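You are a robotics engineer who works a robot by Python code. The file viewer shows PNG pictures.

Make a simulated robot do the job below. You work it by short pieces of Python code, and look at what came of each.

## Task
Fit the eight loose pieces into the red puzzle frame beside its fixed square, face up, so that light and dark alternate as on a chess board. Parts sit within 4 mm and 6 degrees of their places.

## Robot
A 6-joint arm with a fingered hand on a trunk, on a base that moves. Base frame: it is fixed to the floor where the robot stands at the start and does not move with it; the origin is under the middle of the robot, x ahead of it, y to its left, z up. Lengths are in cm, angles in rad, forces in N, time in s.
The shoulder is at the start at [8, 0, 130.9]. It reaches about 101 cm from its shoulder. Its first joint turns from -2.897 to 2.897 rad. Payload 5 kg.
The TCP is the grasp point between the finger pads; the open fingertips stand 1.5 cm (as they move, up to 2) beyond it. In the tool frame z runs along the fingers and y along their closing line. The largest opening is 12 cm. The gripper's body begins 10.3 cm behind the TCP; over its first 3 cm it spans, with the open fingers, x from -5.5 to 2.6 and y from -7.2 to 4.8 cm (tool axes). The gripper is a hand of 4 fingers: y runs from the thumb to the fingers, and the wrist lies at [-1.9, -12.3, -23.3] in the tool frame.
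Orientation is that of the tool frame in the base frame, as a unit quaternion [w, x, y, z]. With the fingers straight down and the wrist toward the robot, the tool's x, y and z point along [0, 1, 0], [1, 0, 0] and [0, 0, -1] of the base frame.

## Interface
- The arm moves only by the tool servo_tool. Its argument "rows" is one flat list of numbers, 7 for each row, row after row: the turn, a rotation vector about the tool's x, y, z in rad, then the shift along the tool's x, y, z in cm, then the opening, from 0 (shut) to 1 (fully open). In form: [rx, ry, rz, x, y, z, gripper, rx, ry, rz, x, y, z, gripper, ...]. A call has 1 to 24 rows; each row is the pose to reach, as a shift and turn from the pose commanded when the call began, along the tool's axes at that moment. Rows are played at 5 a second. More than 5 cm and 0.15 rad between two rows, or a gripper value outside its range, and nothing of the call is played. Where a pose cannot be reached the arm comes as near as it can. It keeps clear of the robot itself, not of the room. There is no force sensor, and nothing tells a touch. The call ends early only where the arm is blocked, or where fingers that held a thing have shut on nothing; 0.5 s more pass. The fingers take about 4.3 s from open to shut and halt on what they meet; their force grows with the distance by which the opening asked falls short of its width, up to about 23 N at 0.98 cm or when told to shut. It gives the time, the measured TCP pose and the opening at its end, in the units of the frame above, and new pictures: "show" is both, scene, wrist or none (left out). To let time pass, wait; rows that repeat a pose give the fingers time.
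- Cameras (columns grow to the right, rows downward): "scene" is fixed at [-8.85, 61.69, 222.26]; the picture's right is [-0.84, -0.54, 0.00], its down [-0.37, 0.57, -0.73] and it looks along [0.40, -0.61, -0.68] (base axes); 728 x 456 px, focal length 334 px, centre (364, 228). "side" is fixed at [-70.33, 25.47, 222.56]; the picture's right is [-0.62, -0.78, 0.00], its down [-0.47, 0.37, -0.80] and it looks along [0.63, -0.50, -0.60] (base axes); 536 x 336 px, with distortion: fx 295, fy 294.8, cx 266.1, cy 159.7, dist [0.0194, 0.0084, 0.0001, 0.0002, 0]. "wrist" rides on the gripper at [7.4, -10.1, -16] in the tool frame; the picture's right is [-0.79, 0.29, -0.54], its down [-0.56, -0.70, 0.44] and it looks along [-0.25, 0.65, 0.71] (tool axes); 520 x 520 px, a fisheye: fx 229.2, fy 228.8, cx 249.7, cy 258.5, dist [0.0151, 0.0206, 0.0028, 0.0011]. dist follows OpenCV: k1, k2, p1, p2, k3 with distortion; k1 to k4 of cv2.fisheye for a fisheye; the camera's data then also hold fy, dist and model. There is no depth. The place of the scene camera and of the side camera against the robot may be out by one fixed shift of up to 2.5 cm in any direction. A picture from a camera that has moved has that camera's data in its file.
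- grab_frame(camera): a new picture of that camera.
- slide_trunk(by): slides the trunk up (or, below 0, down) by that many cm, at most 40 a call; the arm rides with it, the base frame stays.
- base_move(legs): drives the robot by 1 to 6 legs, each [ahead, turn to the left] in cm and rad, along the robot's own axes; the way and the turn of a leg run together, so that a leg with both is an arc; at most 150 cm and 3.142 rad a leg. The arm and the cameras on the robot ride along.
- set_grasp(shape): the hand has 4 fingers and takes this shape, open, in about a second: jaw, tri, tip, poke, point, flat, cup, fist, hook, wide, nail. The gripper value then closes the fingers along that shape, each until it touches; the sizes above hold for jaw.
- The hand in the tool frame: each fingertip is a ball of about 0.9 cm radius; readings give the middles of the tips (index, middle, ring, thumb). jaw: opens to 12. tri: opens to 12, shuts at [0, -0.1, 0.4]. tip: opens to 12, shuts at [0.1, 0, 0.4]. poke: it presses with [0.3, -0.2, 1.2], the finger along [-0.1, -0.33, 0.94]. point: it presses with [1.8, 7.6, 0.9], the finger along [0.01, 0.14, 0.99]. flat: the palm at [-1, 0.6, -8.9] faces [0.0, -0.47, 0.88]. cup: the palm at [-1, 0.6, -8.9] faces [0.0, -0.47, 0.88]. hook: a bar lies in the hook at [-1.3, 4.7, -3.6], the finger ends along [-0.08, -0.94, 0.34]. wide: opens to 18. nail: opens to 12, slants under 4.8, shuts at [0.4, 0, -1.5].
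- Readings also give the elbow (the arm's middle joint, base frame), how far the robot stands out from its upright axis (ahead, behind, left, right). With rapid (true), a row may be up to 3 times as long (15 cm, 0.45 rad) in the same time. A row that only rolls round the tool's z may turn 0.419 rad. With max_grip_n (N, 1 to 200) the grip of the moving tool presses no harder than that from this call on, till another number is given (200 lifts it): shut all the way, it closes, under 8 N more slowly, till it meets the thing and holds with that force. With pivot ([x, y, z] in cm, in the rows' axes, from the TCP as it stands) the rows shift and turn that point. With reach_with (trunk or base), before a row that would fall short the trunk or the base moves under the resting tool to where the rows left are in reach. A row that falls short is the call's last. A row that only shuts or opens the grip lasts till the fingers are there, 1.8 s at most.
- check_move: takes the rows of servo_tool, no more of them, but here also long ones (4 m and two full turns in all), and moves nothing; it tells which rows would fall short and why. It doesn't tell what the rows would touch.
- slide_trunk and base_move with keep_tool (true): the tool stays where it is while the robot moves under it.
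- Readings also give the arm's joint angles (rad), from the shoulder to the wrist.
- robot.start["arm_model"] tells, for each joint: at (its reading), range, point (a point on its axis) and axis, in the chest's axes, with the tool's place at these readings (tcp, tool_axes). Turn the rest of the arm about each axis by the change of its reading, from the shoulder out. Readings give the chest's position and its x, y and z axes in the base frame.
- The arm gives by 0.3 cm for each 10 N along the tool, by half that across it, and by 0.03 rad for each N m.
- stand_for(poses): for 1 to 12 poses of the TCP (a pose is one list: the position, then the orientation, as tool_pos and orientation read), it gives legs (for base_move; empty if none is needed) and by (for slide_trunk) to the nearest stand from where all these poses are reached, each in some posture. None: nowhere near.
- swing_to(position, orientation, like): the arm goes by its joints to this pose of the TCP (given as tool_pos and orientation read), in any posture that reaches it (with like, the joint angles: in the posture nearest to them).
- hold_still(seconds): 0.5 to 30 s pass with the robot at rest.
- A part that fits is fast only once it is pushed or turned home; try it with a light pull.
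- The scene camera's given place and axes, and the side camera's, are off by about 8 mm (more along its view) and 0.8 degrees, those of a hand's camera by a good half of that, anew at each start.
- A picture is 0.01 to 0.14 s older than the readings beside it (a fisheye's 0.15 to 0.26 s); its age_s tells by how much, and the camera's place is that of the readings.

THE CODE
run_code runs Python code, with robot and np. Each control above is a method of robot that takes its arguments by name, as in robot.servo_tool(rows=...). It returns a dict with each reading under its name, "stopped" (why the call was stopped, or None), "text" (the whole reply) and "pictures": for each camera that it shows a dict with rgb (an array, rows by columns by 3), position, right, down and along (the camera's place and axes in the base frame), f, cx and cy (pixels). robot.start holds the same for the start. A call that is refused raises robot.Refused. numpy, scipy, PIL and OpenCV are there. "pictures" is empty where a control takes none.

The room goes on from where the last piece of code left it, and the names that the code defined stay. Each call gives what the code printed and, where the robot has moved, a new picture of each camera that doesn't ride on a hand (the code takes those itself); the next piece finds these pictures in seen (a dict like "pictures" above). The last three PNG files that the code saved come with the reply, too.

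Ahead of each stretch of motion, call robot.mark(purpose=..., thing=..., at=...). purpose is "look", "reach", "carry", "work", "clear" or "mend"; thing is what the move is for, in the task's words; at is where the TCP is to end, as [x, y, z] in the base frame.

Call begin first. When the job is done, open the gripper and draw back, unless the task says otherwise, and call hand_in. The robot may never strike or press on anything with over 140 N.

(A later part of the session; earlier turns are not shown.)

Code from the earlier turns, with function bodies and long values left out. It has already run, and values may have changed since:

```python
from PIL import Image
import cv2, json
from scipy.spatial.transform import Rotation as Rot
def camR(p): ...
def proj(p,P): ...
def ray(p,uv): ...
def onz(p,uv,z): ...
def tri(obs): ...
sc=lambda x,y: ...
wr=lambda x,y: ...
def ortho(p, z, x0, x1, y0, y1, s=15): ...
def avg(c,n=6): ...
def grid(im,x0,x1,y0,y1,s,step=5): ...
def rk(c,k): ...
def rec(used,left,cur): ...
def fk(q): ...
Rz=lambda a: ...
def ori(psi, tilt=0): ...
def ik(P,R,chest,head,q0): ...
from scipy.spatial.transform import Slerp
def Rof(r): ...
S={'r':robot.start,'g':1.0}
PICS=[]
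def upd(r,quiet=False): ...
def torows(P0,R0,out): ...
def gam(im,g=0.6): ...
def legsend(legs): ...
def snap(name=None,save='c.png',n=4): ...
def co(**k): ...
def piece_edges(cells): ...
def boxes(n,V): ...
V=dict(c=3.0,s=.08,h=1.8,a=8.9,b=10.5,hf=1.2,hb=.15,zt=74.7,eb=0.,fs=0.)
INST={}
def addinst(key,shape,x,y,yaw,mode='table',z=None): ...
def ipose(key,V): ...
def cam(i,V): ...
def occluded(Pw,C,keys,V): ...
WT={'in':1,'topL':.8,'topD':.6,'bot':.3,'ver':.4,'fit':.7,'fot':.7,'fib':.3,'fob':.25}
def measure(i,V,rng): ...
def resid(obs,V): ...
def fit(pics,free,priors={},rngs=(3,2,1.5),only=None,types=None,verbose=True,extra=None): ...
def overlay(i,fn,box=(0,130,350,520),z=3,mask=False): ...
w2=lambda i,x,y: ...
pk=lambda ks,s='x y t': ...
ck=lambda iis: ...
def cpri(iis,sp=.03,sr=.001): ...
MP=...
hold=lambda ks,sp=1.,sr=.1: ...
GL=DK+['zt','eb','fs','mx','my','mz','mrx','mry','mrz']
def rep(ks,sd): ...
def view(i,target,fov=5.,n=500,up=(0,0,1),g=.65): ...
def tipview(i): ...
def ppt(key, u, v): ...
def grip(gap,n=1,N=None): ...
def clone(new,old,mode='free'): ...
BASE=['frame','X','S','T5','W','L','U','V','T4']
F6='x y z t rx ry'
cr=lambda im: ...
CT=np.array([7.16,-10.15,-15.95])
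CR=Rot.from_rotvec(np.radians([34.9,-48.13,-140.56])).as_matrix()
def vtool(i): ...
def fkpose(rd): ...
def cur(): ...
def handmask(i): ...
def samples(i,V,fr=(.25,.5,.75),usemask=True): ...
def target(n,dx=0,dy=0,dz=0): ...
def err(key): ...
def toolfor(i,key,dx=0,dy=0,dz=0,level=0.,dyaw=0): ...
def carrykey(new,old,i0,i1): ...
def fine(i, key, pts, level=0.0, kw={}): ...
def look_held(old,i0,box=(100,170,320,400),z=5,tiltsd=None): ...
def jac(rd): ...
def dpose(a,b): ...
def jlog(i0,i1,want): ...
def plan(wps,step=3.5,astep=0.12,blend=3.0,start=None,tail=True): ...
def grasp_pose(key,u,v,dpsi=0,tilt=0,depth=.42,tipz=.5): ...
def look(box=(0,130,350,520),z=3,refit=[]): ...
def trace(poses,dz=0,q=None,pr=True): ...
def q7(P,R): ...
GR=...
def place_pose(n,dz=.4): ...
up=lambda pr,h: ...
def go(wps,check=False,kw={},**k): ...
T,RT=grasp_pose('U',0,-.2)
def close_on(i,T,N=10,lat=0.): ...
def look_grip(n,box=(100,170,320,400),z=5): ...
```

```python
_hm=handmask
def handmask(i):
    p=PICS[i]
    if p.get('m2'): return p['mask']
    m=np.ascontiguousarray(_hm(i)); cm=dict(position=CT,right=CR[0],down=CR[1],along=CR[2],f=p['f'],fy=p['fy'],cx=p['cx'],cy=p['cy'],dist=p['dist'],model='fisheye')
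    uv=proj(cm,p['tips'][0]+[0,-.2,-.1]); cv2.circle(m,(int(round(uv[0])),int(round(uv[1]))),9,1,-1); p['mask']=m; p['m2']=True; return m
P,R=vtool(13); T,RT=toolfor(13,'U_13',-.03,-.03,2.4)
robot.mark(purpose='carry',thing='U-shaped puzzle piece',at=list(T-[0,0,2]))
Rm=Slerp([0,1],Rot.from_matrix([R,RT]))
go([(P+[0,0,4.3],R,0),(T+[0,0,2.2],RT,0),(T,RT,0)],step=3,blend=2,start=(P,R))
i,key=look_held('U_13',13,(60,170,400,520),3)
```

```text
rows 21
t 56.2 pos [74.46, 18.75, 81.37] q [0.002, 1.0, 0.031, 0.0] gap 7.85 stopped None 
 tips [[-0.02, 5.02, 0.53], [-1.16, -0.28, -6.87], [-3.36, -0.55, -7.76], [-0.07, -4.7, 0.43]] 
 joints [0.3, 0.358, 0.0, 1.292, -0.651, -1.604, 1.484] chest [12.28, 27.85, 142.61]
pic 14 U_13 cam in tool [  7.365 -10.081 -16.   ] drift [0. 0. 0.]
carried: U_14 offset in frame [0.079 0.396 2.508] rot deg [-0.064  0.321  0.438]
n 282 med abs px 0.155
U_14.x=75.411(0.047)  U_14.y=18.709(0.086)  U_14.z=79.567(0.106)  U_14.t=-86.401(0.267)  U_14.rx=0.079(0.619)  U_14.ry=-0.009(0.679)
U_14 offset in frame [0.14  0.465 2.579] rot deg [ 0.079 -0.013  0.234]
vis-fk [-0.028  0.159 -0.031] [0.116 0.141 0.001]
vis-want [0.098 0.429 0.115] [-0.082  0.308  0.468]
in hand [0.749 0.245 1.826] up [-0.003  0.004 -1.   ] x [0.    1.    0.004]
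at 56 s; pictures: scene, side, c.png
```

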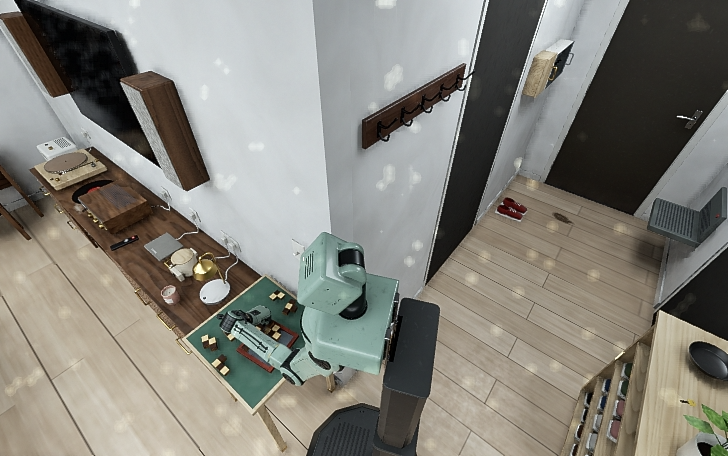

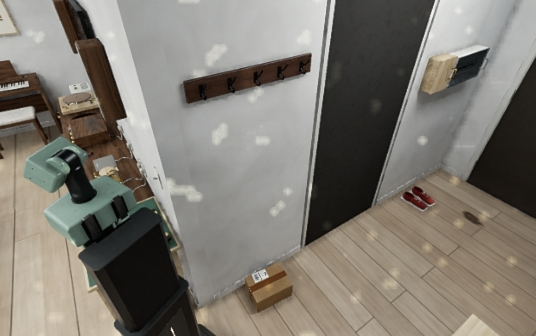

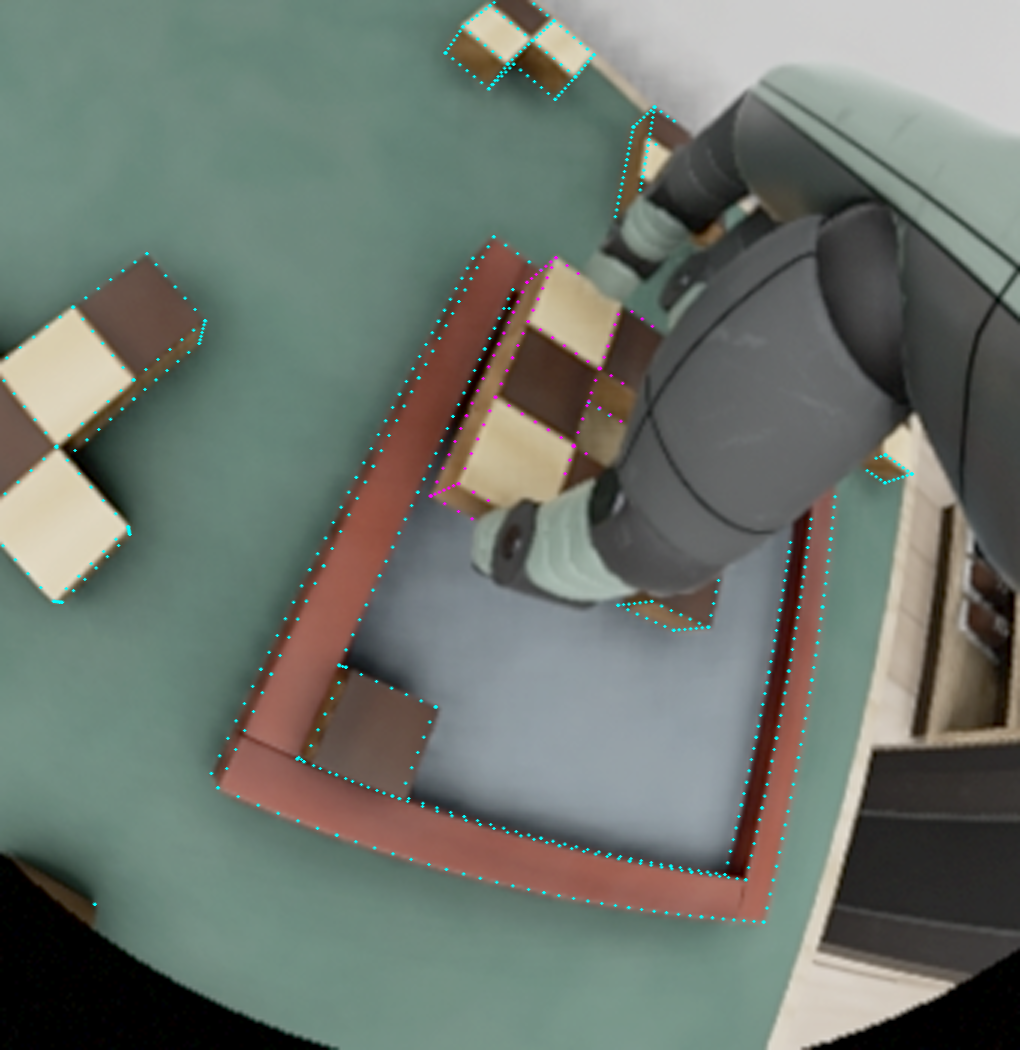

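```python
import time
def vtoolW(i,W):
    cm=cam(i,W); R=np.array([cm['right'],cm['down'],cm['along']]).T@CR; return cm['position']-R@CT,R
def inhand(i,key,W):
    P,R=vtoolW(i,W); t,Rp=ipose(key,W); return R.T@(t-P),R.T@Rp
def tie(pairs,sp=.02,sr=.004):
    def f(W):
        o=[]
        for (i,a),(j,b) in pairs:
            A=inhand(i,a,W);B=inhand(j,b,W); M=A[1]@B[1].T
            o+=list((A[0]-B[0])/sp)+[M[2,1]/sr,M[0,2]/sr,M[1,0]/sr]
        return o
    return f
t0=time.time()
ALLP=[0,1,2,4,7,8,10,11,12,13,14]
for j in ALLP: PICS[j].pop('mask',None); PICS[j].pop('m2',None)
PICS[4]['tips'][0,1]=5.9; PICS[4]['tips'][3,1]=-5.9; PICS[4]['keys']=[k if k!='F4' else 'F' for k in PICS[4]['keys']]
INST['U_13']=('U','table')
MP['hb']=(.7,.3)
obs,sd=fit(ALLP,pk(BASE+['F','U','U_13'])+ck(ALLP)+GL+pk(['F7','F_8','U_14'],F6),{**cpri(ALLP,.1,.002),**MP,'c':(2.8,.003)},rngs=(2,1.5),extra=tie([((7,'F7'),(8,'F_8')),((13,'U_13'),(14,'U_14'))]))
print(time.time()-t0); rep(GL,sd)
for n in BASE: rep(pk([n]),sd)
for i in ALLP: 
    P,R=vtool(i); Pf,Rf=fkpose(PICS[i]['read']); print(i,'   vis-fk',P-Pf,np.degrees(Rot.from_matrix(R@Rf.T).as_rotvec()),P)
err('Fi');err('F_8');err('U_14')
t,R=ipose('frame',V); print('X local',R.T@(ipose('X',V)[0]-t))
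rs=resid(obs,V); ty=np.concatenate([o['ty'] for o in obs]); rr=np.concatenate(rs)
for t in WT: print(t,(ty==t).sum(),np.median(rr[ty==t]).round(2),np.median(np.abs(rr[ty==t])).round(2))
Image.fromarray(np.vstack([np.hstack([view(14,ppt('X',0,0)+[0,0,1.5],7,g=.5)[0],view(14,ppt('U_14',0,-.5)+[0,0,1],9,g=.5)[0]]),np.hstack([view(14,ppt('T5',0,-1)+[0,0,1.5],9,g=.5)[0],view(11,ppt('U',0,-.5)+[0,0,1],10,g=.5)[0]])])).save('a.png')
```

```text
n 3816 med abs px 0.116
10.654510498046875
c=2.800(0.003)  s=0.038(0.003)  h=1.890(0.013)  a=8.458(0.011)  b=10.013(0.012)  hf=1.794(0.016)  hb=0.760(0.020)  zt=76.175(0.128)  eb=0.165(0.012)  fs=0.001(0.001)  mx=-0.222(0.057)  my=-0.155(0.057)  mz=0.120(0.120)  mrx=0.013(0.074)  mry=0.050(0.067)  mrz=0.063(0.091)
frame.x=68.043(0.060)  frame.y=21.942(0.060)  frame.t=3.486(0.119)
X.x=74.670(0.065)  X.y=29.361(0.064)  X.t=3.191(1.130)
S.x=91.301(0.073)  S.y=37.929(0.081)  S.t=-30.054(0.210)
T5.x=87.052(0.065)  T5.y=28.625(0.072)  T5.t=-10.150(0.145)
W.x=56.692(0.075)  W.y=3.926(0.069)  W.t=5.075(0.153)
L.x=77.132(0.072)  L.y=41.500(0.067)  L.t=-1.756(0.176)
V.x=83.822(0.082)  V.y=-0.454(0.077)  V.t=-1.812(0.287)
T4.x=73.242(0.076)  T4.y=2.250(0.068)  T4.t=10.705(0.212)
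Fi.x=69.508(0.063)  Fi.y=17.805(0.061)  Fi.t=3.612(0.225)
0    vis-fk [-0.143  0.047  0.046] [-0.006  0.105  0.174] [67.901 15.835 95.032]
1    vis-fk [-0.102 -0.156  0.051] [-0.027  0.09   0.062] [68.244 16.604 95.007]
2    vis-fk [-0.272 -0.101 -0.077] [ 0.067  0.194 -0.023] [87.11  11.03  81.991]
4    vis-fk [-0.012 -0.057  0.102] [-0.064 -0.023  0.129] [86.3   11.028 77.704]
7    vis-fk [-0.007 -0.092  0.015] [-0.033  0.061  0.061] [69.998 17.865 80.066]
8    vis-fk [-0.014 -0.085  0.012] [-0.038  0.087  0.097] [69.385 17.753 78.592]
10    vis-fk [-0.026  0.078 -0.069] [0.001 0.06  0.103] [69.483 17.824 78.482]
11    vis-fk [-0.065  0.082  0.015] [-0.22   0.03   0.052] [64.815 28.486 82.619]
12    vis-fk [-0.112 -0.137  0.002] [-0.175  0.018 -0.015] [59.013 42.121 78.391]
13    vis-fk [-0.138 -0.146 -0.064] [-0.072  0.127  0.005] [59.029 42.106 78.137]
14    vis-fk [-0.042  0.139 -0.062] [0.061 0.171 0.094] [74.638 18.891 81.363]
Fi offset in frame [-0.189 -0.018  0.   ] rot deg [0.    0.    0.126]
F_8 offset in frame [-0.288 -0.004  0.077] rot deg [-0.054 -0.056 -0.016]
U_14 offset in frame [0.086 0.412 2.455] rot deg [-0.151  0.315  0.319]
X local [7.066 7.002 0.76 ]
in 561 0.0 0.08
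topL 844 -0.06 0.11
topD 629 0.07 0.16
bot 591 0.07 0.15
ver 204 0.03 0.16
fit 313 -0.0 0.1
fot 447 -0.01 0.09
fib 155 0.15 0.16
fob 72 0.25 0.25
at 56 s; pictures: a.png
```

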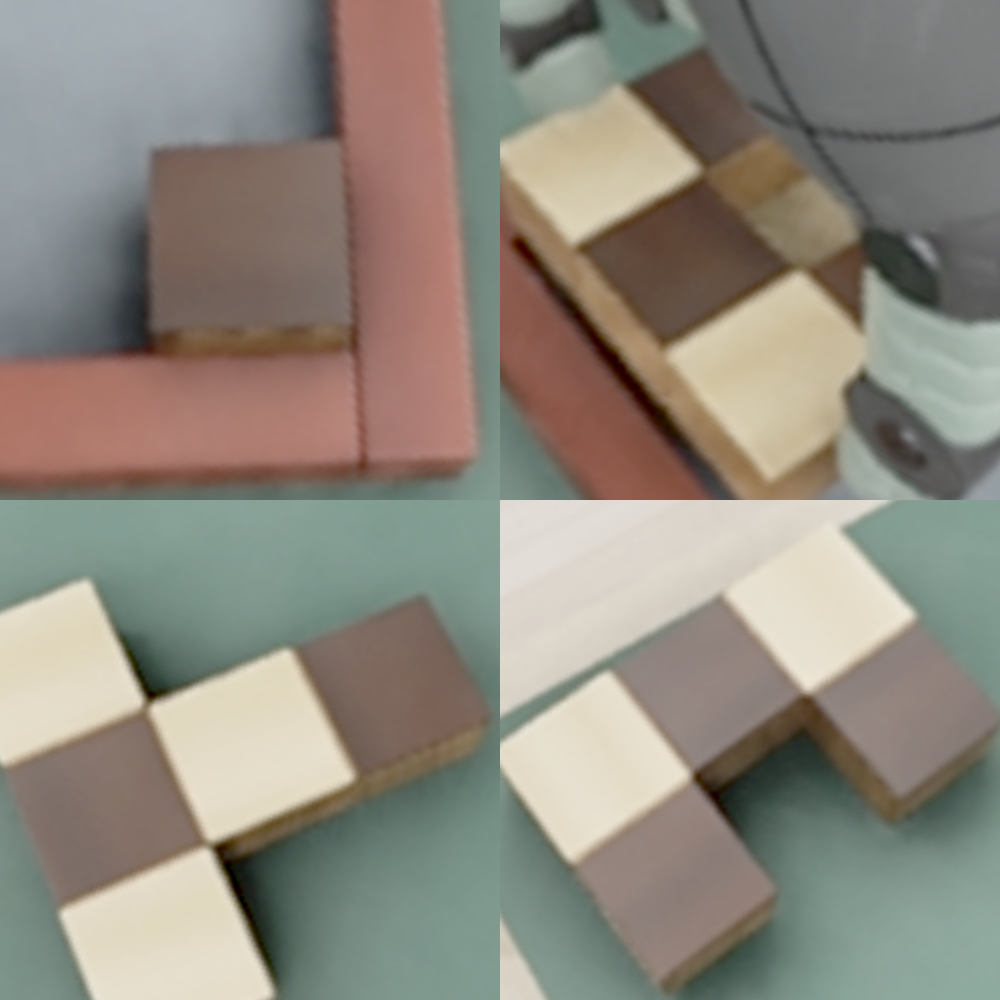

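```python
def look_held(old,i0,box=(100,170,400,470),z=3.5,ref=None):
    p=snap(old,None); i=len(PICS)-1; key=INST[old][0]+'_%d'%i
    carrykey(key,old,i0,i); p['keys']=BASE+[key]
    fit([i],ck([i]),cpri([i],.15,.004),rngs=(4,3),only=BASE,verbose=False); carrykey(key,old,i0,i)
    pri=cpri([i],.15,.004)
    obs,sd=fit([i],ck([i])+pk([key],F6),pri,verbose=False); print('free:',end=' '); err(key); A=inhand(i,key,V)
    ref=ref or S['ref']; B=inhand(*ref,V)
    print('   in-hand change',A[0]-B[0],np.degrees(Rot.from_matrix(A[1]@B[1].T).as_rotvec()))
    S['free']={k:V[k] for k in pk([key],F6)}
    obs,sd=fit([i],ck([i])+pk([key],F6),pri,rngs=(2,1.5),extra=tie([(ref,(i,key))],np.array([.04,.06,.025]),.005)); print('tied:',end=' '); err(key); A=inhand(i,key,V)
    print('   in-hand change',A[0]-B[0],np.degrees(Rot.from_matrix(A[1]@B[1].T).as_rotvec()))
    P,R=vtool(i)
    if 'want' in S: print('vis-want',P-S['want'][0],np.degrees(Rot.from_matrix(R@S['want'][1].T).as_rotvec())); del S['want']
    print('tip bottoms over floor',[round(float((P+R@p['tips'][j])[2]-.9-V['zt']-V['hb']),2) for j in (0,3)],'rim',round(V['hf']-V['hb'],2))
    overlay(i,'c.png',box,z); return i,key
S['ref']=(13,'U_13')
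fine(14,'U_14',[(.02,.25,2.35,.2),(-.05,.05,2.2),(-.07,0,2.1),(-.07,-.01,2.05),(-.07,-.01,2.03)])
i,key=look_held('U_14',14)
```

```text
t 57.4 pos [74.43, 18.3, 80.79] q [0.001, 1.0, 0.027, 0.003] gap 7.85 stopped None 
 tips [[-0.02, 5.02, 0.53], [-1.16, -0.28, -6.87], [-3.36, -0.55, -7.76], [-0.07, -4.7, 0.43]] 
 joints [0.311, 0.353, 0.0, 1.283, -0.646, -1.588, 1.494] chest [12.27, 27.86, 142.61]
pic 15 U_14 cam in tool [  7.428 -10.053 -15.997] drift [0. 0. 0.]
free: U_15 offset in frame [-0.012 -0.064  2.08 ] rot deg [ 0.209 -0.379 -0.224]
   in-hand change [ 0.037 -0.044 -0.037] [0.039 0.217 0.121]
n 302 med abs px 0.148
tied: U_15 offset in frame [-0.035 -0.092  2.041] rot deg [ 0.118 -0.158 -0.174]
   in-hand change [ 0.014 -0.016  0.002] [-0.052 -0.003  0.071]
vis-want [ 0.023 -0.094  0.   ] [ 0.284 -0.431 -0.173]
tip bottoms over floor [2.57, 2.68] rim 1.03
at 57 s; pictures: scene, side, c.png
```

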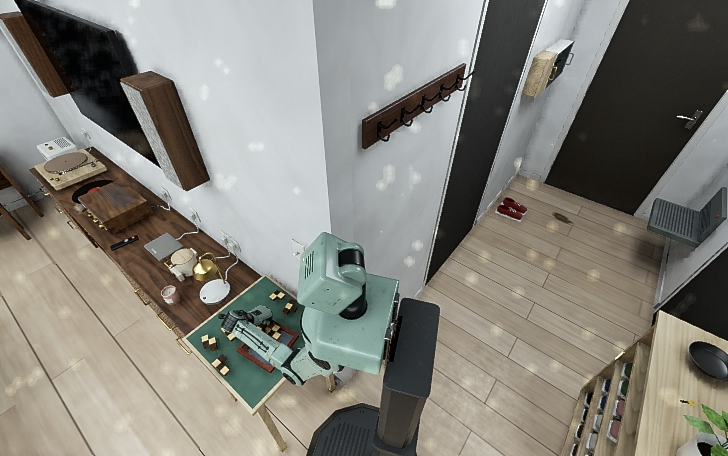

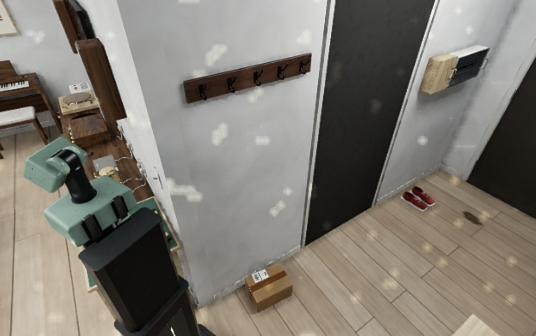

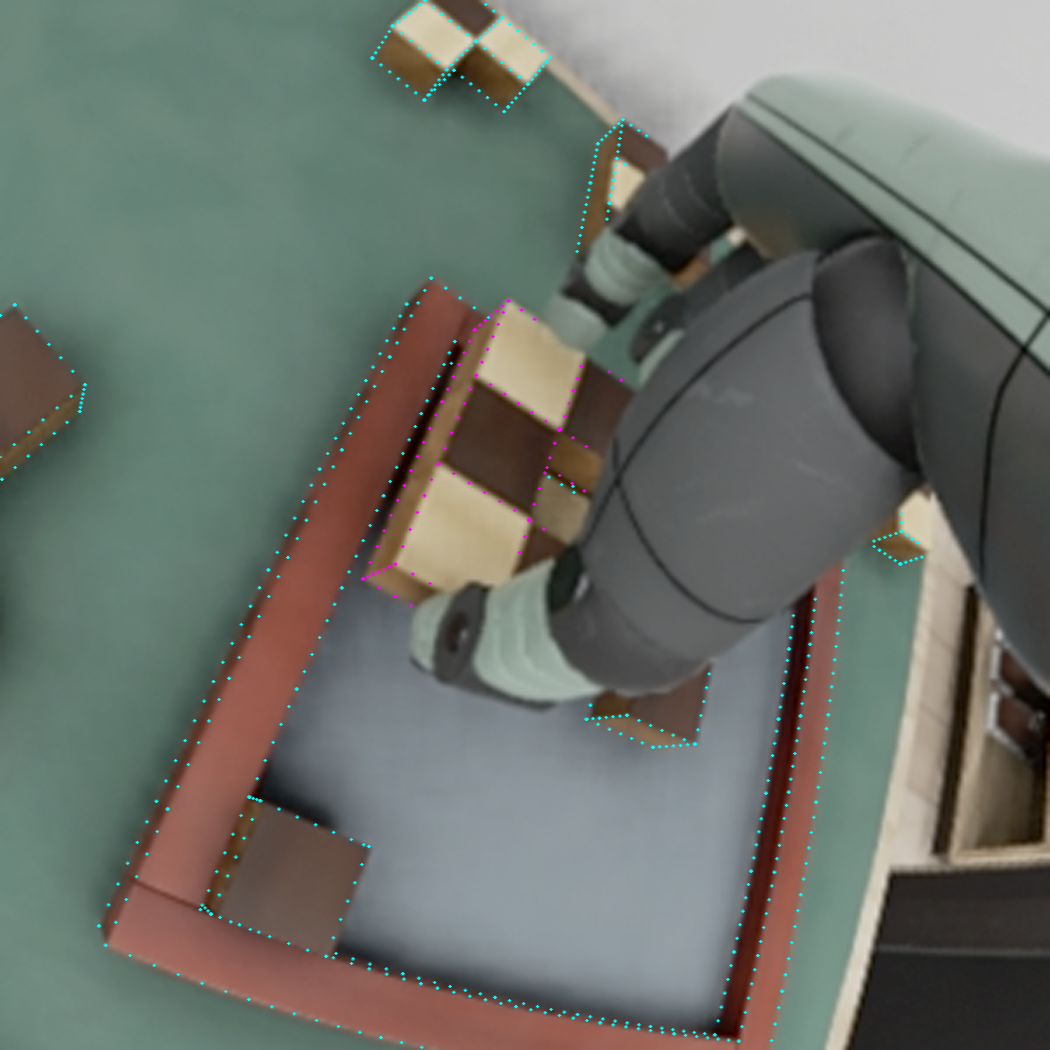

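```python
fine(15,'U_15',[(-.05,-.02,1.98),(-.06,-.01,1.85),(-.06,-.01,1.65),(-.06,-.01,1.45),(-.06,0,1.3),(-.06,0,1.25)])
i,key=look_held('U_15',15)
```

```text
t 59.0 pos [74.42, 18.35, 80.13] q [0.001, 1.0, 0.027, 0.003] gap 7.71 stopped None 
 tips [[-0.08, 5.02, 0.53], [-1.16, -0.28, -6.87], [-3.36, -0.55, -7.76], [0.03, -4.67, 0.33]] 
 joints [0.309, 0.353, 0.0, 1.264, -0.646, -1.574, 1.508] chest [12.27, 27.85, 142.61]
pic 16 U_15 cam in tool [  7.293 -10.    -16.095] drift [0. 0. 0.]
free: U_16 offset in frame [-0.124 -0.022  1.252] rot deg [ 0.331 -0.136 -1.411]
   in-hand change [ 0.033  0.051 -0.021] [ 0.15  -0.001  1.324]
n 292 med abs px 0.161
tied: U_16 offset in frame [-0.137 -0.037  1.235] rot deg [ 0.106 -0.154 -0.686]
   in-hand change [ 0.022  0.068 -0.002] [-0.075  0.012  0.598]
vis-want [-0.085  0.043 -0.019] [ 0.008  0.019 -0.159]
tip bottoms over floor [1.76, 1.97] rim 1.03
at 59 s; pictures: scene, side, c.png
```

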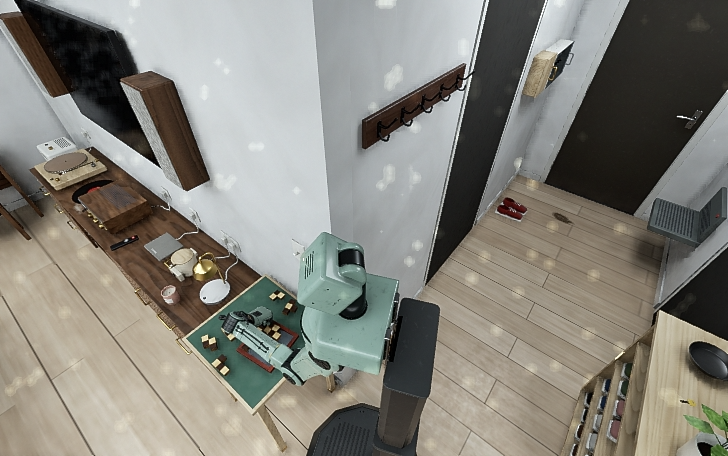

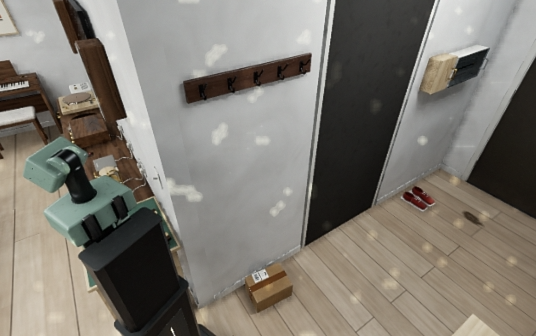

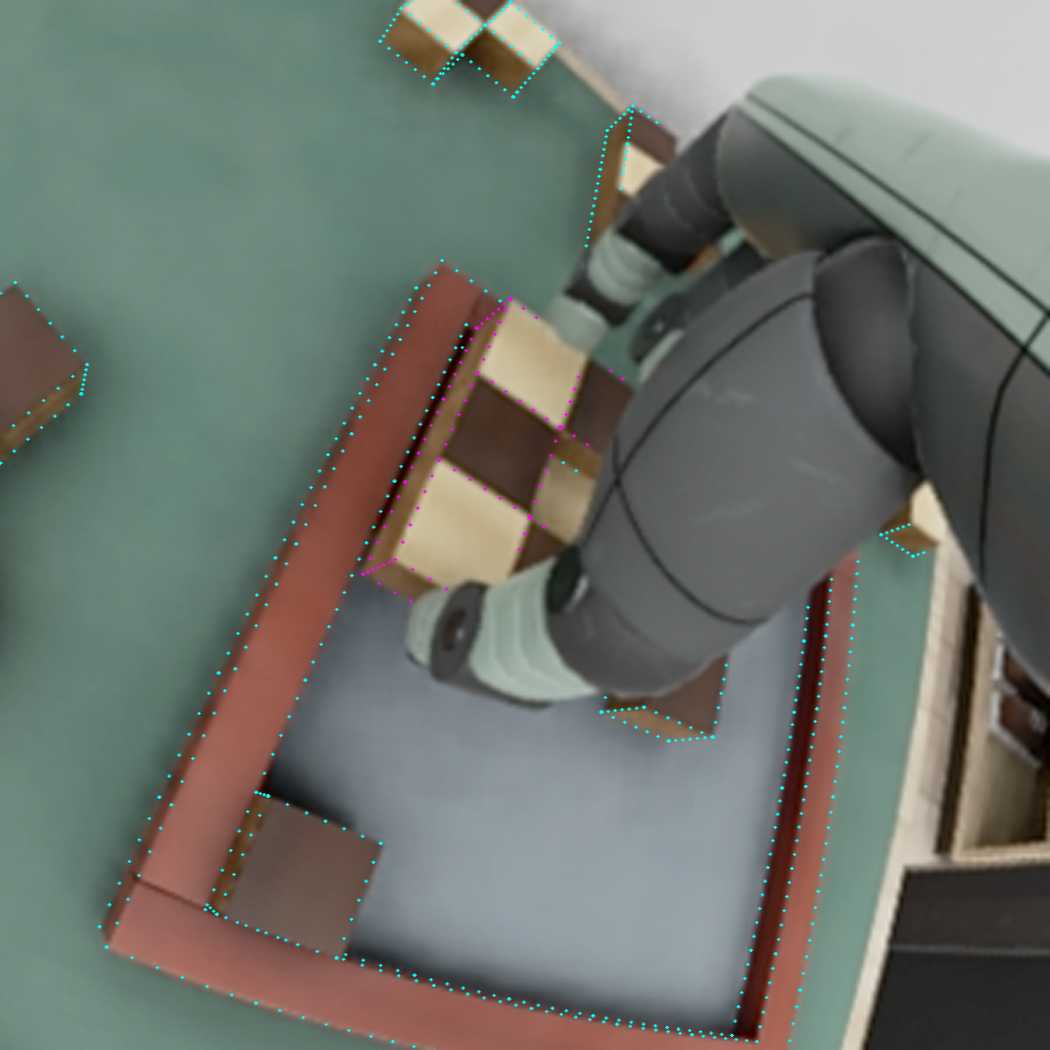

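```python
def tie(pairs,sp=.02,sr=.004,sy=None):
    sy=sy or sr
    def f(W):
        o=[]
        for (i,a),(j,b) in pairs:
            A=inhand(i,a,W);B=inhand(j,b,W); M=A[1]@B[1].T
            o+=list((A[0]-B[0])/sp)+[M[2,1]/sr,M[0,2]/sr,M[1,0]/sy]
        return o
    return f
TIE=lambda ref,i,key:tie([(ref,(i,key))],np.array([.08,.1,.03]),.006,.03)
clone('Fj','Fi','in'); PICS[16]['keys']=[k if k!='Fi' else 'Fj' for k in PICS[16]['keys']]
obs,sd=fit([16],ck([16])+pk(['U_16'],F6)+pk(['Fj']),cpri([16],.15,.004),rngs=(2,1.5),extra=TIE(S['ref'],16,'U_16')); err('U_16'); err('Fj'); rep(pk(['Fj','U_16']),sd)
clone('Fk','Fi','in'); PICS[15]['keys']=[k if k!='Fi' else 'Fk' for k in PICS[15]['keys']]
obs,sd=fit([15],ck([15])+pk(['U_15'],F6)+pk(['Fk']),cpri([15],.15,.004),rngs=(2,1.5),extra=TIE(S['ref'],15,'U_15')); err('U_15'); err('Fk')
def fortho(i,dz,s=45,ext=11,g=.6,lines=True):
    t,R=ipose('frame',V); a=ext-(np.arange(int(2*ext*s))+.5)/s; X,Y=np.meshgrid(a,a,indexing='ij')
    uv=proj(cam(i,V),np.stack([X,Y,np.full_like(X,V['hb']+dz)],-1)@R.T+t).astype(np.float32)
    im=cv2.remap(gam(PICS[i]['rgb'],g),uv[...,0],uv[...,1],cv2.INTER_CUBIC)
    if lines:
        for u in range(-3,4):
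            for v in range(-3,4): cv2.drawMarker(im,(int((ext-u*V['c'])*s),int((ext-v*V['c'])*s)),(0,255,255),cv2.MARKER_CROSS,9,1)
    return im
cr=lambda im:cv2.resize(gam(im)[235:390,185:320],None,fx=5,fy=5,interpolation=cv2.INTER_CUBIC)
Image.fromarray(np.hstack([cr(PICS[15]['rgb']),cr(PICS[16]['rgb'])])).save('a.png')
```

```text
n 288 med abs px 0.136
U_16 offset in frame [-0.133 -0.033  1.235] rot deg [ 0.214 -0.12  -1.364]
Fj offset in frame [-0.264 -0.005  0.   ] rot deg [ 0.     0.    -0.041]
Fj.x=69.433(0.049)  Fj.y=17.813(0.030)  Fj.t=3.446(0.583)  U_16.x=75.155(0.018)  U_16.y=18.134(0.024)  U_16.t=-87.878(0.239)
n 302 med abs px 0.139
U_15 offset in frame [-0.034 -0.088  2.044] rot deg [ 0.129 -0.181 -0.226]
Fk offset in frame [-0.271 -0.002  0.   ] rot deg [ 0.     0.    -0.234]
at 59 s; pictures: a.png
```

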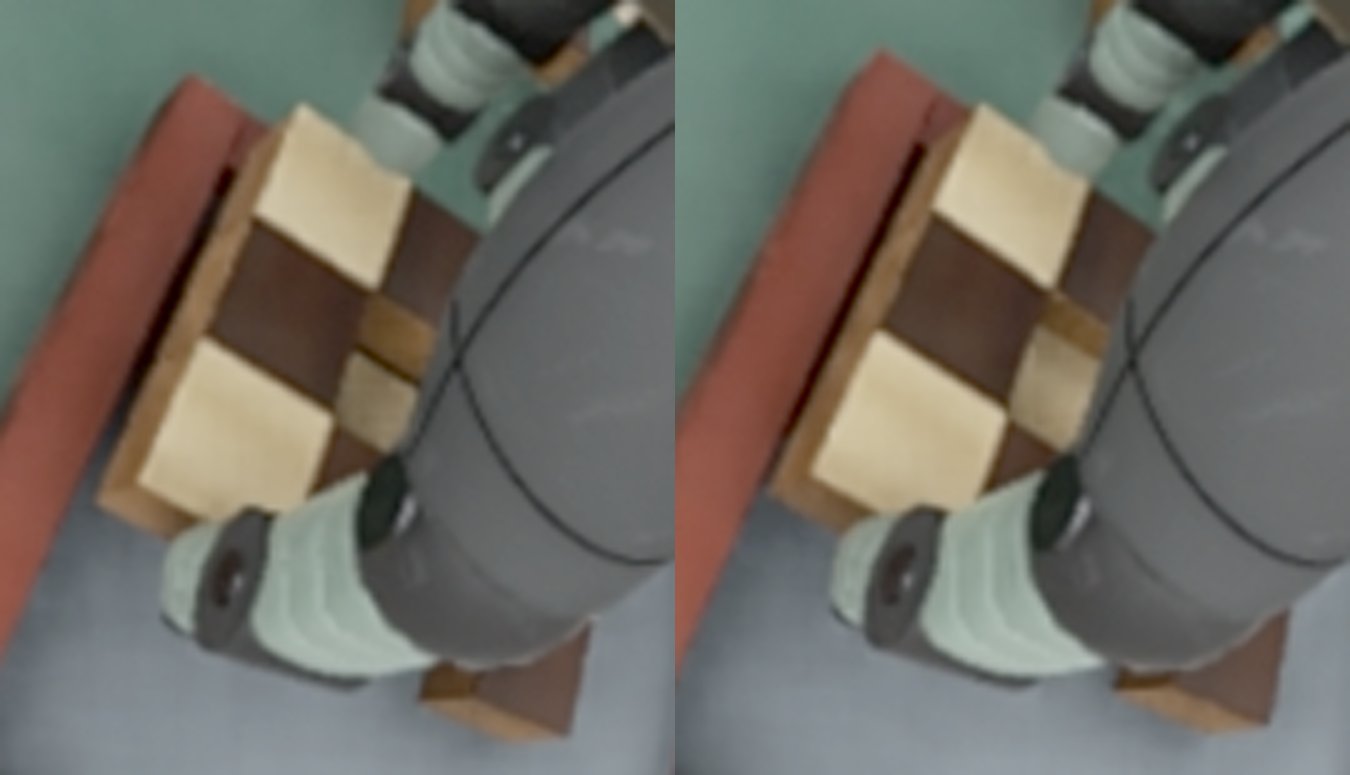

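```python
def look_held(old,i0,box=(100,170,400,470),z=3.5,ref=None,refit=[]):
    p=snap(old,None); i=len(PICS)-1; key=INST[old][0]+'_%d'%i
    carrykey(key,old,i0,i); p['keys']=BASE+[key]
    fit([i],ck([i]),cpri([i],.15,.004),rngs=(4,3),only=BASE,verbose=False); carrykey(key,old,i0,i)
    pri=cpri([i],.15,.004)
    obs,sd=fit([i],ck([i])+pk([key],F6),pri,verbose=False); print('free:',end=' '); err(key); A=inhand(i,key,V)
    ref=ref or S['ref']; B=inhand(*ref,V)
    print('   in-hand change',A[0]-B[0],np.degrees(Rot.from_matrix(A[1]@B[1].T).as_rotvec()))
    S['free']={k:V[k] for k in pk([key],F6)}
    obs,sd=fit([i],ck([i])+pk([key],F6),pri,rngs=(2,1.5),extra=TIE(ref,i,key)); print('tied:',end=' '); err(key); A=inhand(i,key,V)
    print('   in-hand change',A[0]-B[0],np.degrees(Rot.from_matrix(A[1]@B[1].T).as_rotvec()))
    P,R=vtool(i)
    if 'want' in S: print('vis-want',P-S['want'][0],np.degrees(Rot.from_matrix(R@S['want'][1].T).as_rotvec())); del S['want']
    print('tip bottoms over floor',[round(float((P+R@p['tips'][j])[2]-.9-V['zt']-V['hb']),2) for j in (0,3)],'rim',round(V['hf']-V['hb'],2))
    overlay(i,'c.png',box,z); return i,key
fine(16,'U_16',[(-.09,0,1.2,-.7),(-.06,.02,1.15,-.1),(-.05,.02,1.05),(-.05,.02,.88),(-.04,.01,.72),(0,-.01,.64),(.05,-.03,.6),(.06,-.03,.59)])
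i,key=look_held('U_16',16)
```

```text
t 61.0 pos [74.48, 18.25, 79.48] q [0.001, 0.999, 0.037, 0.002] gap 8.06 stopped None 
 tips [[-0.08, 5.09, 0.48], [-1.16, -0.28, -6.87], [-3.36, -0.55, -7.76], [-0.04, -4.66, 0.4]] 
 joints [0.309, 0.353, 0.0, 1.243, -0.646, -1.545, 1.501] chest [12.26, 27.86, 142.61]
pic 17 U_16 cam in tool [  7.352  -9.96  -16.094] drift [0. 0. 0.]
free: U_17 offset in frame [0.023 0.057 0.492] rot deg [0.193 0.443 1.197]
   in-hand change [-0.023 -0.025  0.019] [ 0.059 -0.512 -0.042]
n 286 med abs px 0.144
tied: U_17 offset in frame [0.043 0.067 0.508] rot deg [ 0.178 -0.029  1.186]
   in-hand change [-0.001 -0.034  0.002] [ 0.04  -0.042 -0.032]
vis-want [ 0.015  0.001 -0.076] [-0.044  0.061 -0.114]
tip bottoms over floor [1.09, 1.17] rim 1.03
at 61 s; pictures: scene, side, c.png
```

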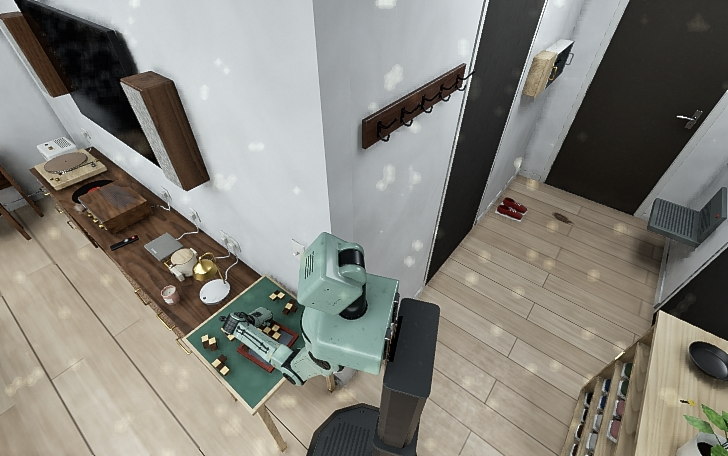

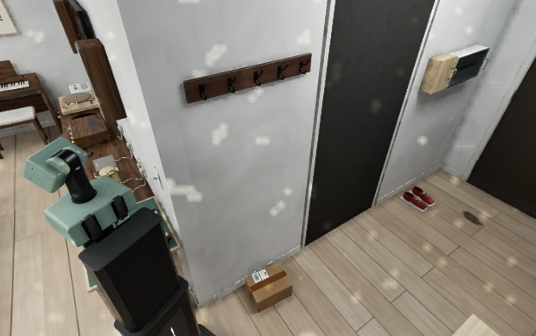

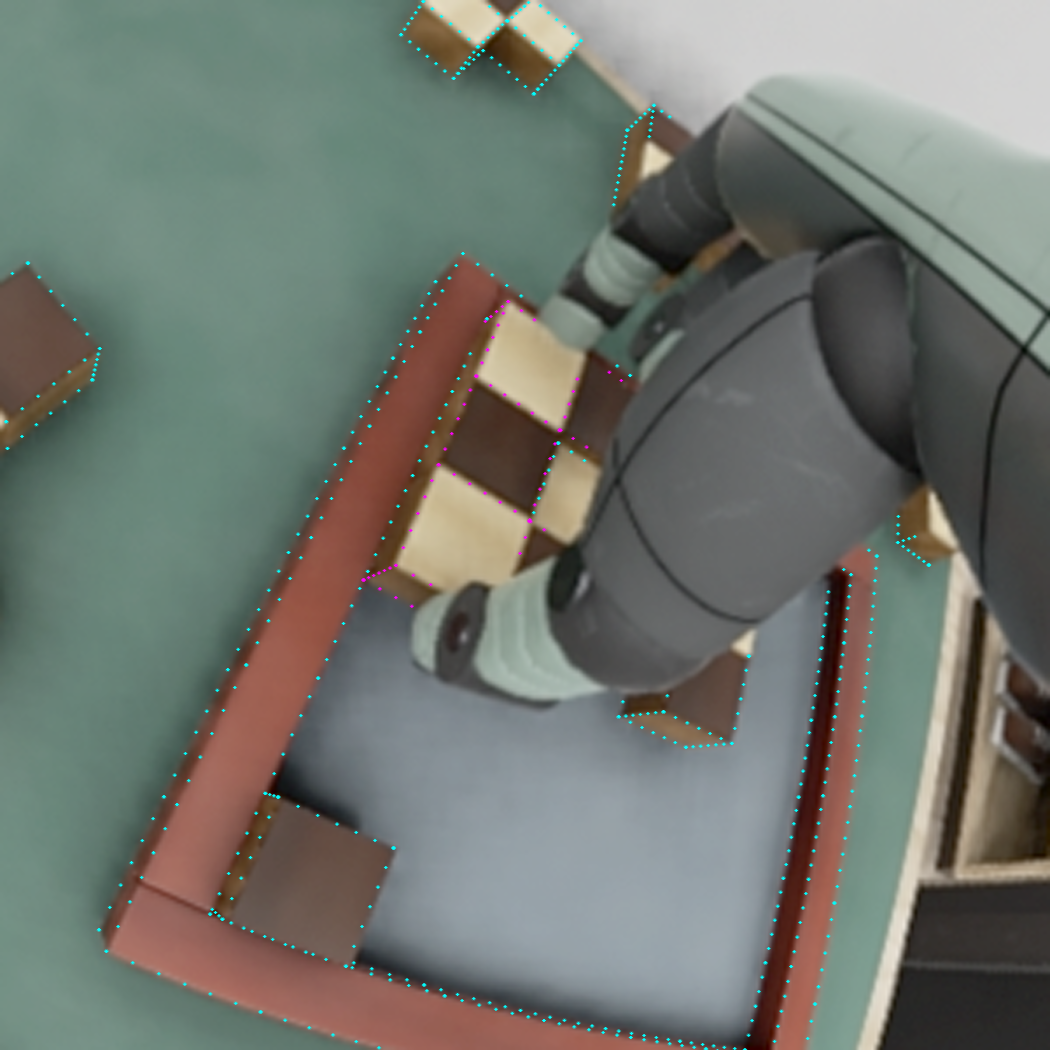

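```python
def release(i,key,pt,gap):
    P,R=vtool(i); T,RT=toolfor(i,key,*pt[:3],dyaw=pt[3] if len(pt)>3 else 0) if pt else (P,R)
    out=([(T,RT,0)] if pt else [])+[(T,RT,gap/12)]; S['g']=gap/12; S.pop('want',None)
    r=upd(robot.servo_tool(rows=torows(P,R,out)))
    if r['stopped']: print(r['text'])
def look_in(new=None,refit=[],box=(100,170,400,470),z=3.5,free=None):
    # new: held key that now lies in the frame; refit: placed keys that may have shifted
    p=snap('in',None); i=len(PICS)-1; ks=[]
    for k in refit+([new] if new else []):
        n=INST[k][0]+'i%d'%i; clone(n,k,'in'); ks.append(n)
        if k in BASE: BASE.remove(k)
        BASE.append(n)
    p['keys']=list(BASE); pri={**cpri([i],.15,.004),**hold(ks,.15,.02)}
    fit([i],ck([i]),pri,rngs=(4,3),verbose=False,only=[k for k in BASE if k not in ks])
    obs,sd=fit([i],ck([i])+pk(ks),pri)
    for k in ks: err(k); print('     sd',np.round([sd[k+'.x'],sd[k+'.y'],np.degrees(sd[k+'.t'])],3))
    overlay(i,'c.png',box,z)
    if new:
        keep=dict(V); clone('tmp',ks[-1]); p['keys']=[k for k in BASE if k!=ks[-1]]+['tmp']
        fit([i],pk(['tmp'],F6),verbose=False); print('free check',end=' '); err('tmp'); p['keys']=list(BASE); V.update(keep)
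    return i
robot.mark(purpose='clear',thing='U-shaped puzzle piece',at=list(vtool(17)[0]+[0,0,4]))
release(17,'U_17',(.06,.0,.48,.2),10.2)
i=look_in('U_17',['Fi'])
```

```text
t 62.5 pos [74.61, 18.17, 79.51] q [0.001, 0.999, 0.034, 0.002] gap 10.39 stopped None 
 tips [[0.03, 5.95, 0.5], [-1.22, -0.38, -5.73], [-3.32, -0.87, -6.7], [0.13, -6.11, 0.45]] 
 joints [0.311, 0.358, 0.0, 1.237, -0.646, -1.546, 1.508] chest [12.27, 27.86, 142.61]
pic 18 in cam in tool [  7.34  -10.107 -16.086] drift [0. 0. 0.]
n 295 med abs px 0.142
Fi18 offset in frame [-0.197 -0.01   0.   ] rot deg [0.    0.    0.126]
     sd [0.022 0.039 0.628]
Ui18 offset in frame [ 0.024 -0.084  0.   ] rot deg [0.    0.    0.132]
     sd [0.012 0.013 0.218]
free check tmp offset in frame [ 0.067 -0.019  0.102] rot deg [ 0.114 -0.101  0.067]
at 63 s; pictures: scene, side, c.png
```

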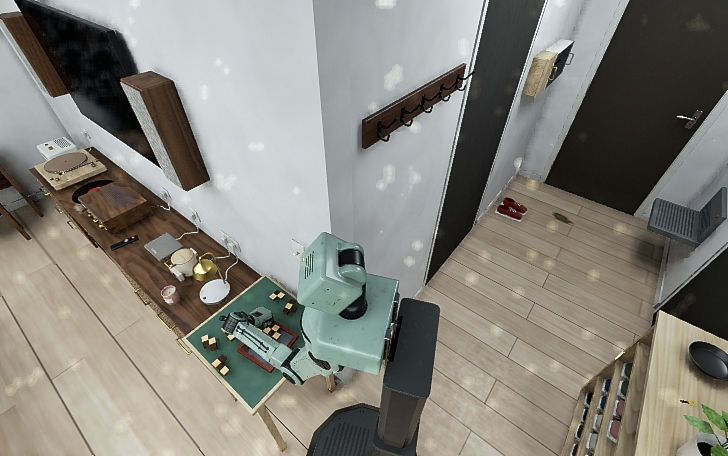

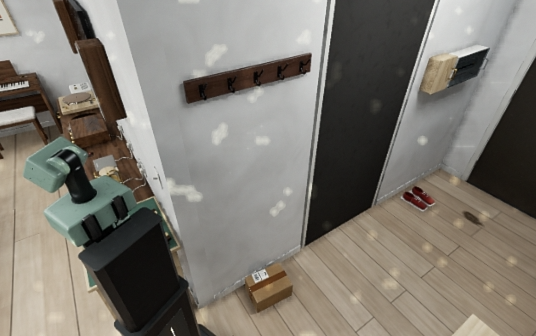

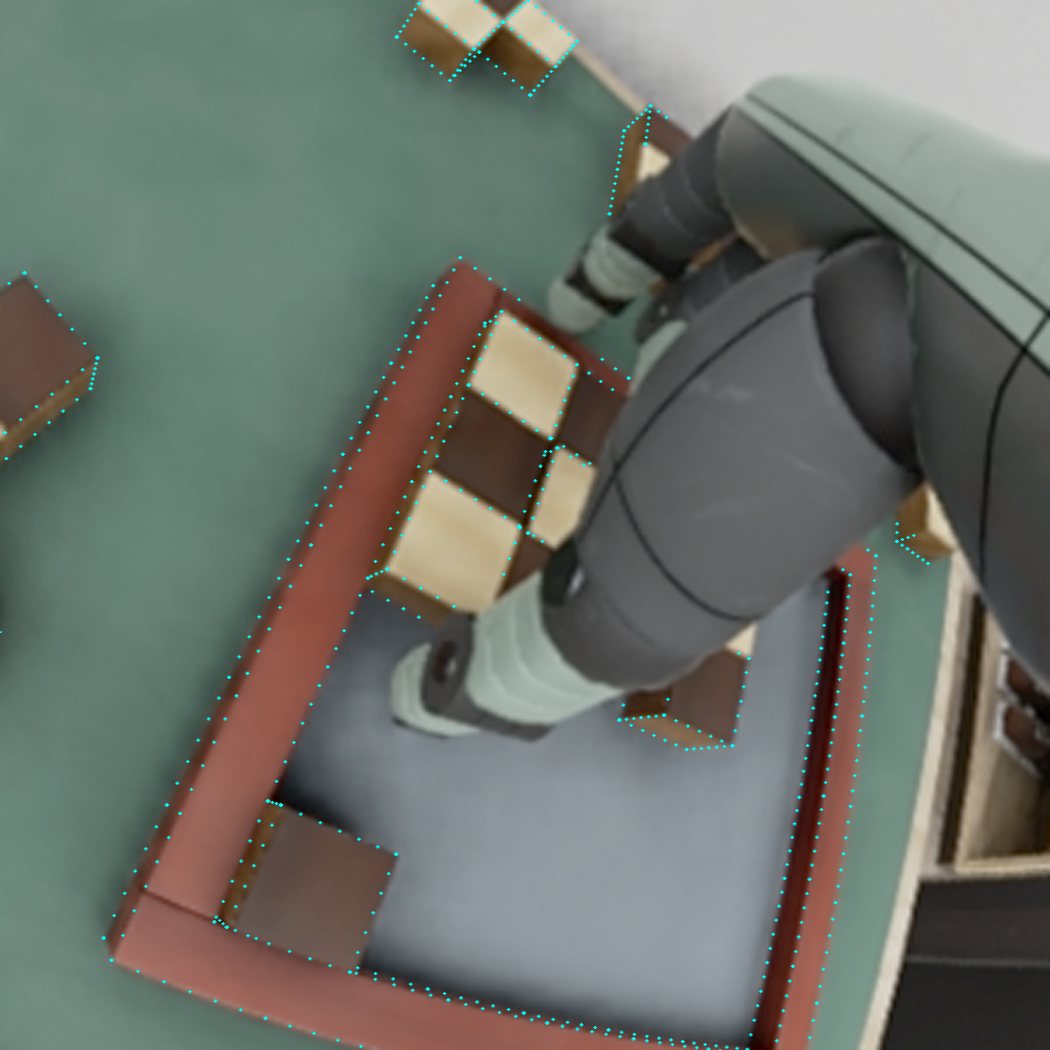

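```python
E1=np.r_[onz(cam(2,V),np.array([[668,700],[640,790],[590,915],[545,1025]])/2,V['zt']),onz(cam(1,V),np.array([[578,738],[545,850],[487,982]])/2,V['zt'])]
print(E1); WL=np.polyfit(E1[:,0],E1[:,1],1); print(WL)
def wallgap(P,R):
    pts=np.array([[-6,y,z] for y in (-7.2,4.8) for z in (-8,-15.5)]+[[-4.7,5,-3],[-1,6.5,0],[-1,7,-4],[2.9,7,-6]]); Q=P+pts@R.T; w=P+R@[-1.9,-12.3,-23.3]
    return round(float((Q[:,1]-np.polyval(WL,Q[:,0])).min()),1),round(float(w[1]-np.polyval(WL,w[0])-7),1)
for t in (14,18,20): print(t,wallgap(*grasp_pose('V',-.5,.18,0,t)),wallgap(*grasp_pose('T4',-.5,0,0,t)),wallgap(*grasp_pose('W',-.5,0,0,t)))
for t in (6,10): print(t,wallgap(*grasp_pose('W',-.5,0,0,t)))
GR['V']=('V',-.5,.18,0,20)
trace([grasp_pose(*GR['V']),place_pose('V',4),place_pose('V',.5)])
```

```text
[[92.811 -7.185 76.175]
 [85.285 -6.209 76.175]
 [76.473 -4.884 76.175]
 [69.548 -4.363 76.175]
 [72.212 -4.698 76.175]
 [60.8   -4.252 76.175]
 [48.329 -2.523 76.175]]
[-0.098  2.215]
14 (1.7, 2.1) (1.2, 0.1) (2.0, 1.6)
18 (2.4, 3.7) (1.8, 1.7) (2.6, 3.2)
20 (2.8, 4.5) (2.2, 2.5) (3.0, 4.0)
6 (0.7, -1.7)
10 (1.3, -0.0)
[82.5  0.3 78.1] [ 0.75   0.485  0.971 -0.022 -0.735 -0.511] err 0.0 elbow x 24.4 wrist [ 70.   7. 101.]
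[72.6 27.8 82.9] [ 0.142  0.566  0.975 -0.642 -1.892  1.467] err 0.0 elbow x 32.8 wrist [ 78.  40. 105.]
[72.6 27.8 79.4] [ 0.142  0.593  0.822 -0.621 -1.791  1.543] err 0.0 elbow x 33.7 wrist [ 78.  40. 102.]
at 63 s; pictures: none, as the robot has not moved
```

```python
P,R=vtool(18); T,RT=grasp_pose(*GR['V'])
wps=[(P+[0,0,3.2],R,9.8),(T+[0,1,4],RT,7.6),(T+[0,0,.1],RT,7.6)]
P0,R0,out=plan(wps,step=3,blend=2,start=(P,R)); print([wallgap(a,b) for a,b,g in out][-10:])
robot.mark(purpose='reach',thing='V-shaped puzzle piece',at=list(T))
go(wps,step=3,blend=2,start=(P,R))
i=look(refit=['V'])
```

```text
[(6.4, 12.8), (5.6, 10.7), (4.9, 8.5), (4.3, 6.4), (3.5, 5.3), (3.1, 4.9), (2.9, 4.7), (2.8, 4.6), (2.8, 4.5), (2.8, 4.5)]
rows 21
t 66.8 pos [82.47, 0.02, 78.3] q [0.123, 0.711, 0.681, -0.127] gap 7.61 stopped None 
 tips [[0.05, 4.53, 0.54], [-1.18, -0.5, -5.58], [-3.28, -0.76, -6.52], [0.07, -4.86, 0.42]] 
 joints [0.747, 0.482, 0.0, 0.981, -0.042, -0.738, -0.492] chest [12.29, 27.84, 142.61]
pic 19 look cam in tool [  7.173 -10.117 -16.071] drift [0. 0. 0.]
n 138 med abs px 0.173
V.x=83.792(0.027)  V.y=-0.413(0.027)  V.t=-1.771(0.364)
vis [82.258 -0.001 78.333] vis-fk [-0.186 -0.103  0.034] [-0.02   0.171 -0.009]
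vis-want [-0.237 -0.265  0.119] [-0.465  0.168 -0.579]
at 67 s; pictures: scene, side, c.png
```

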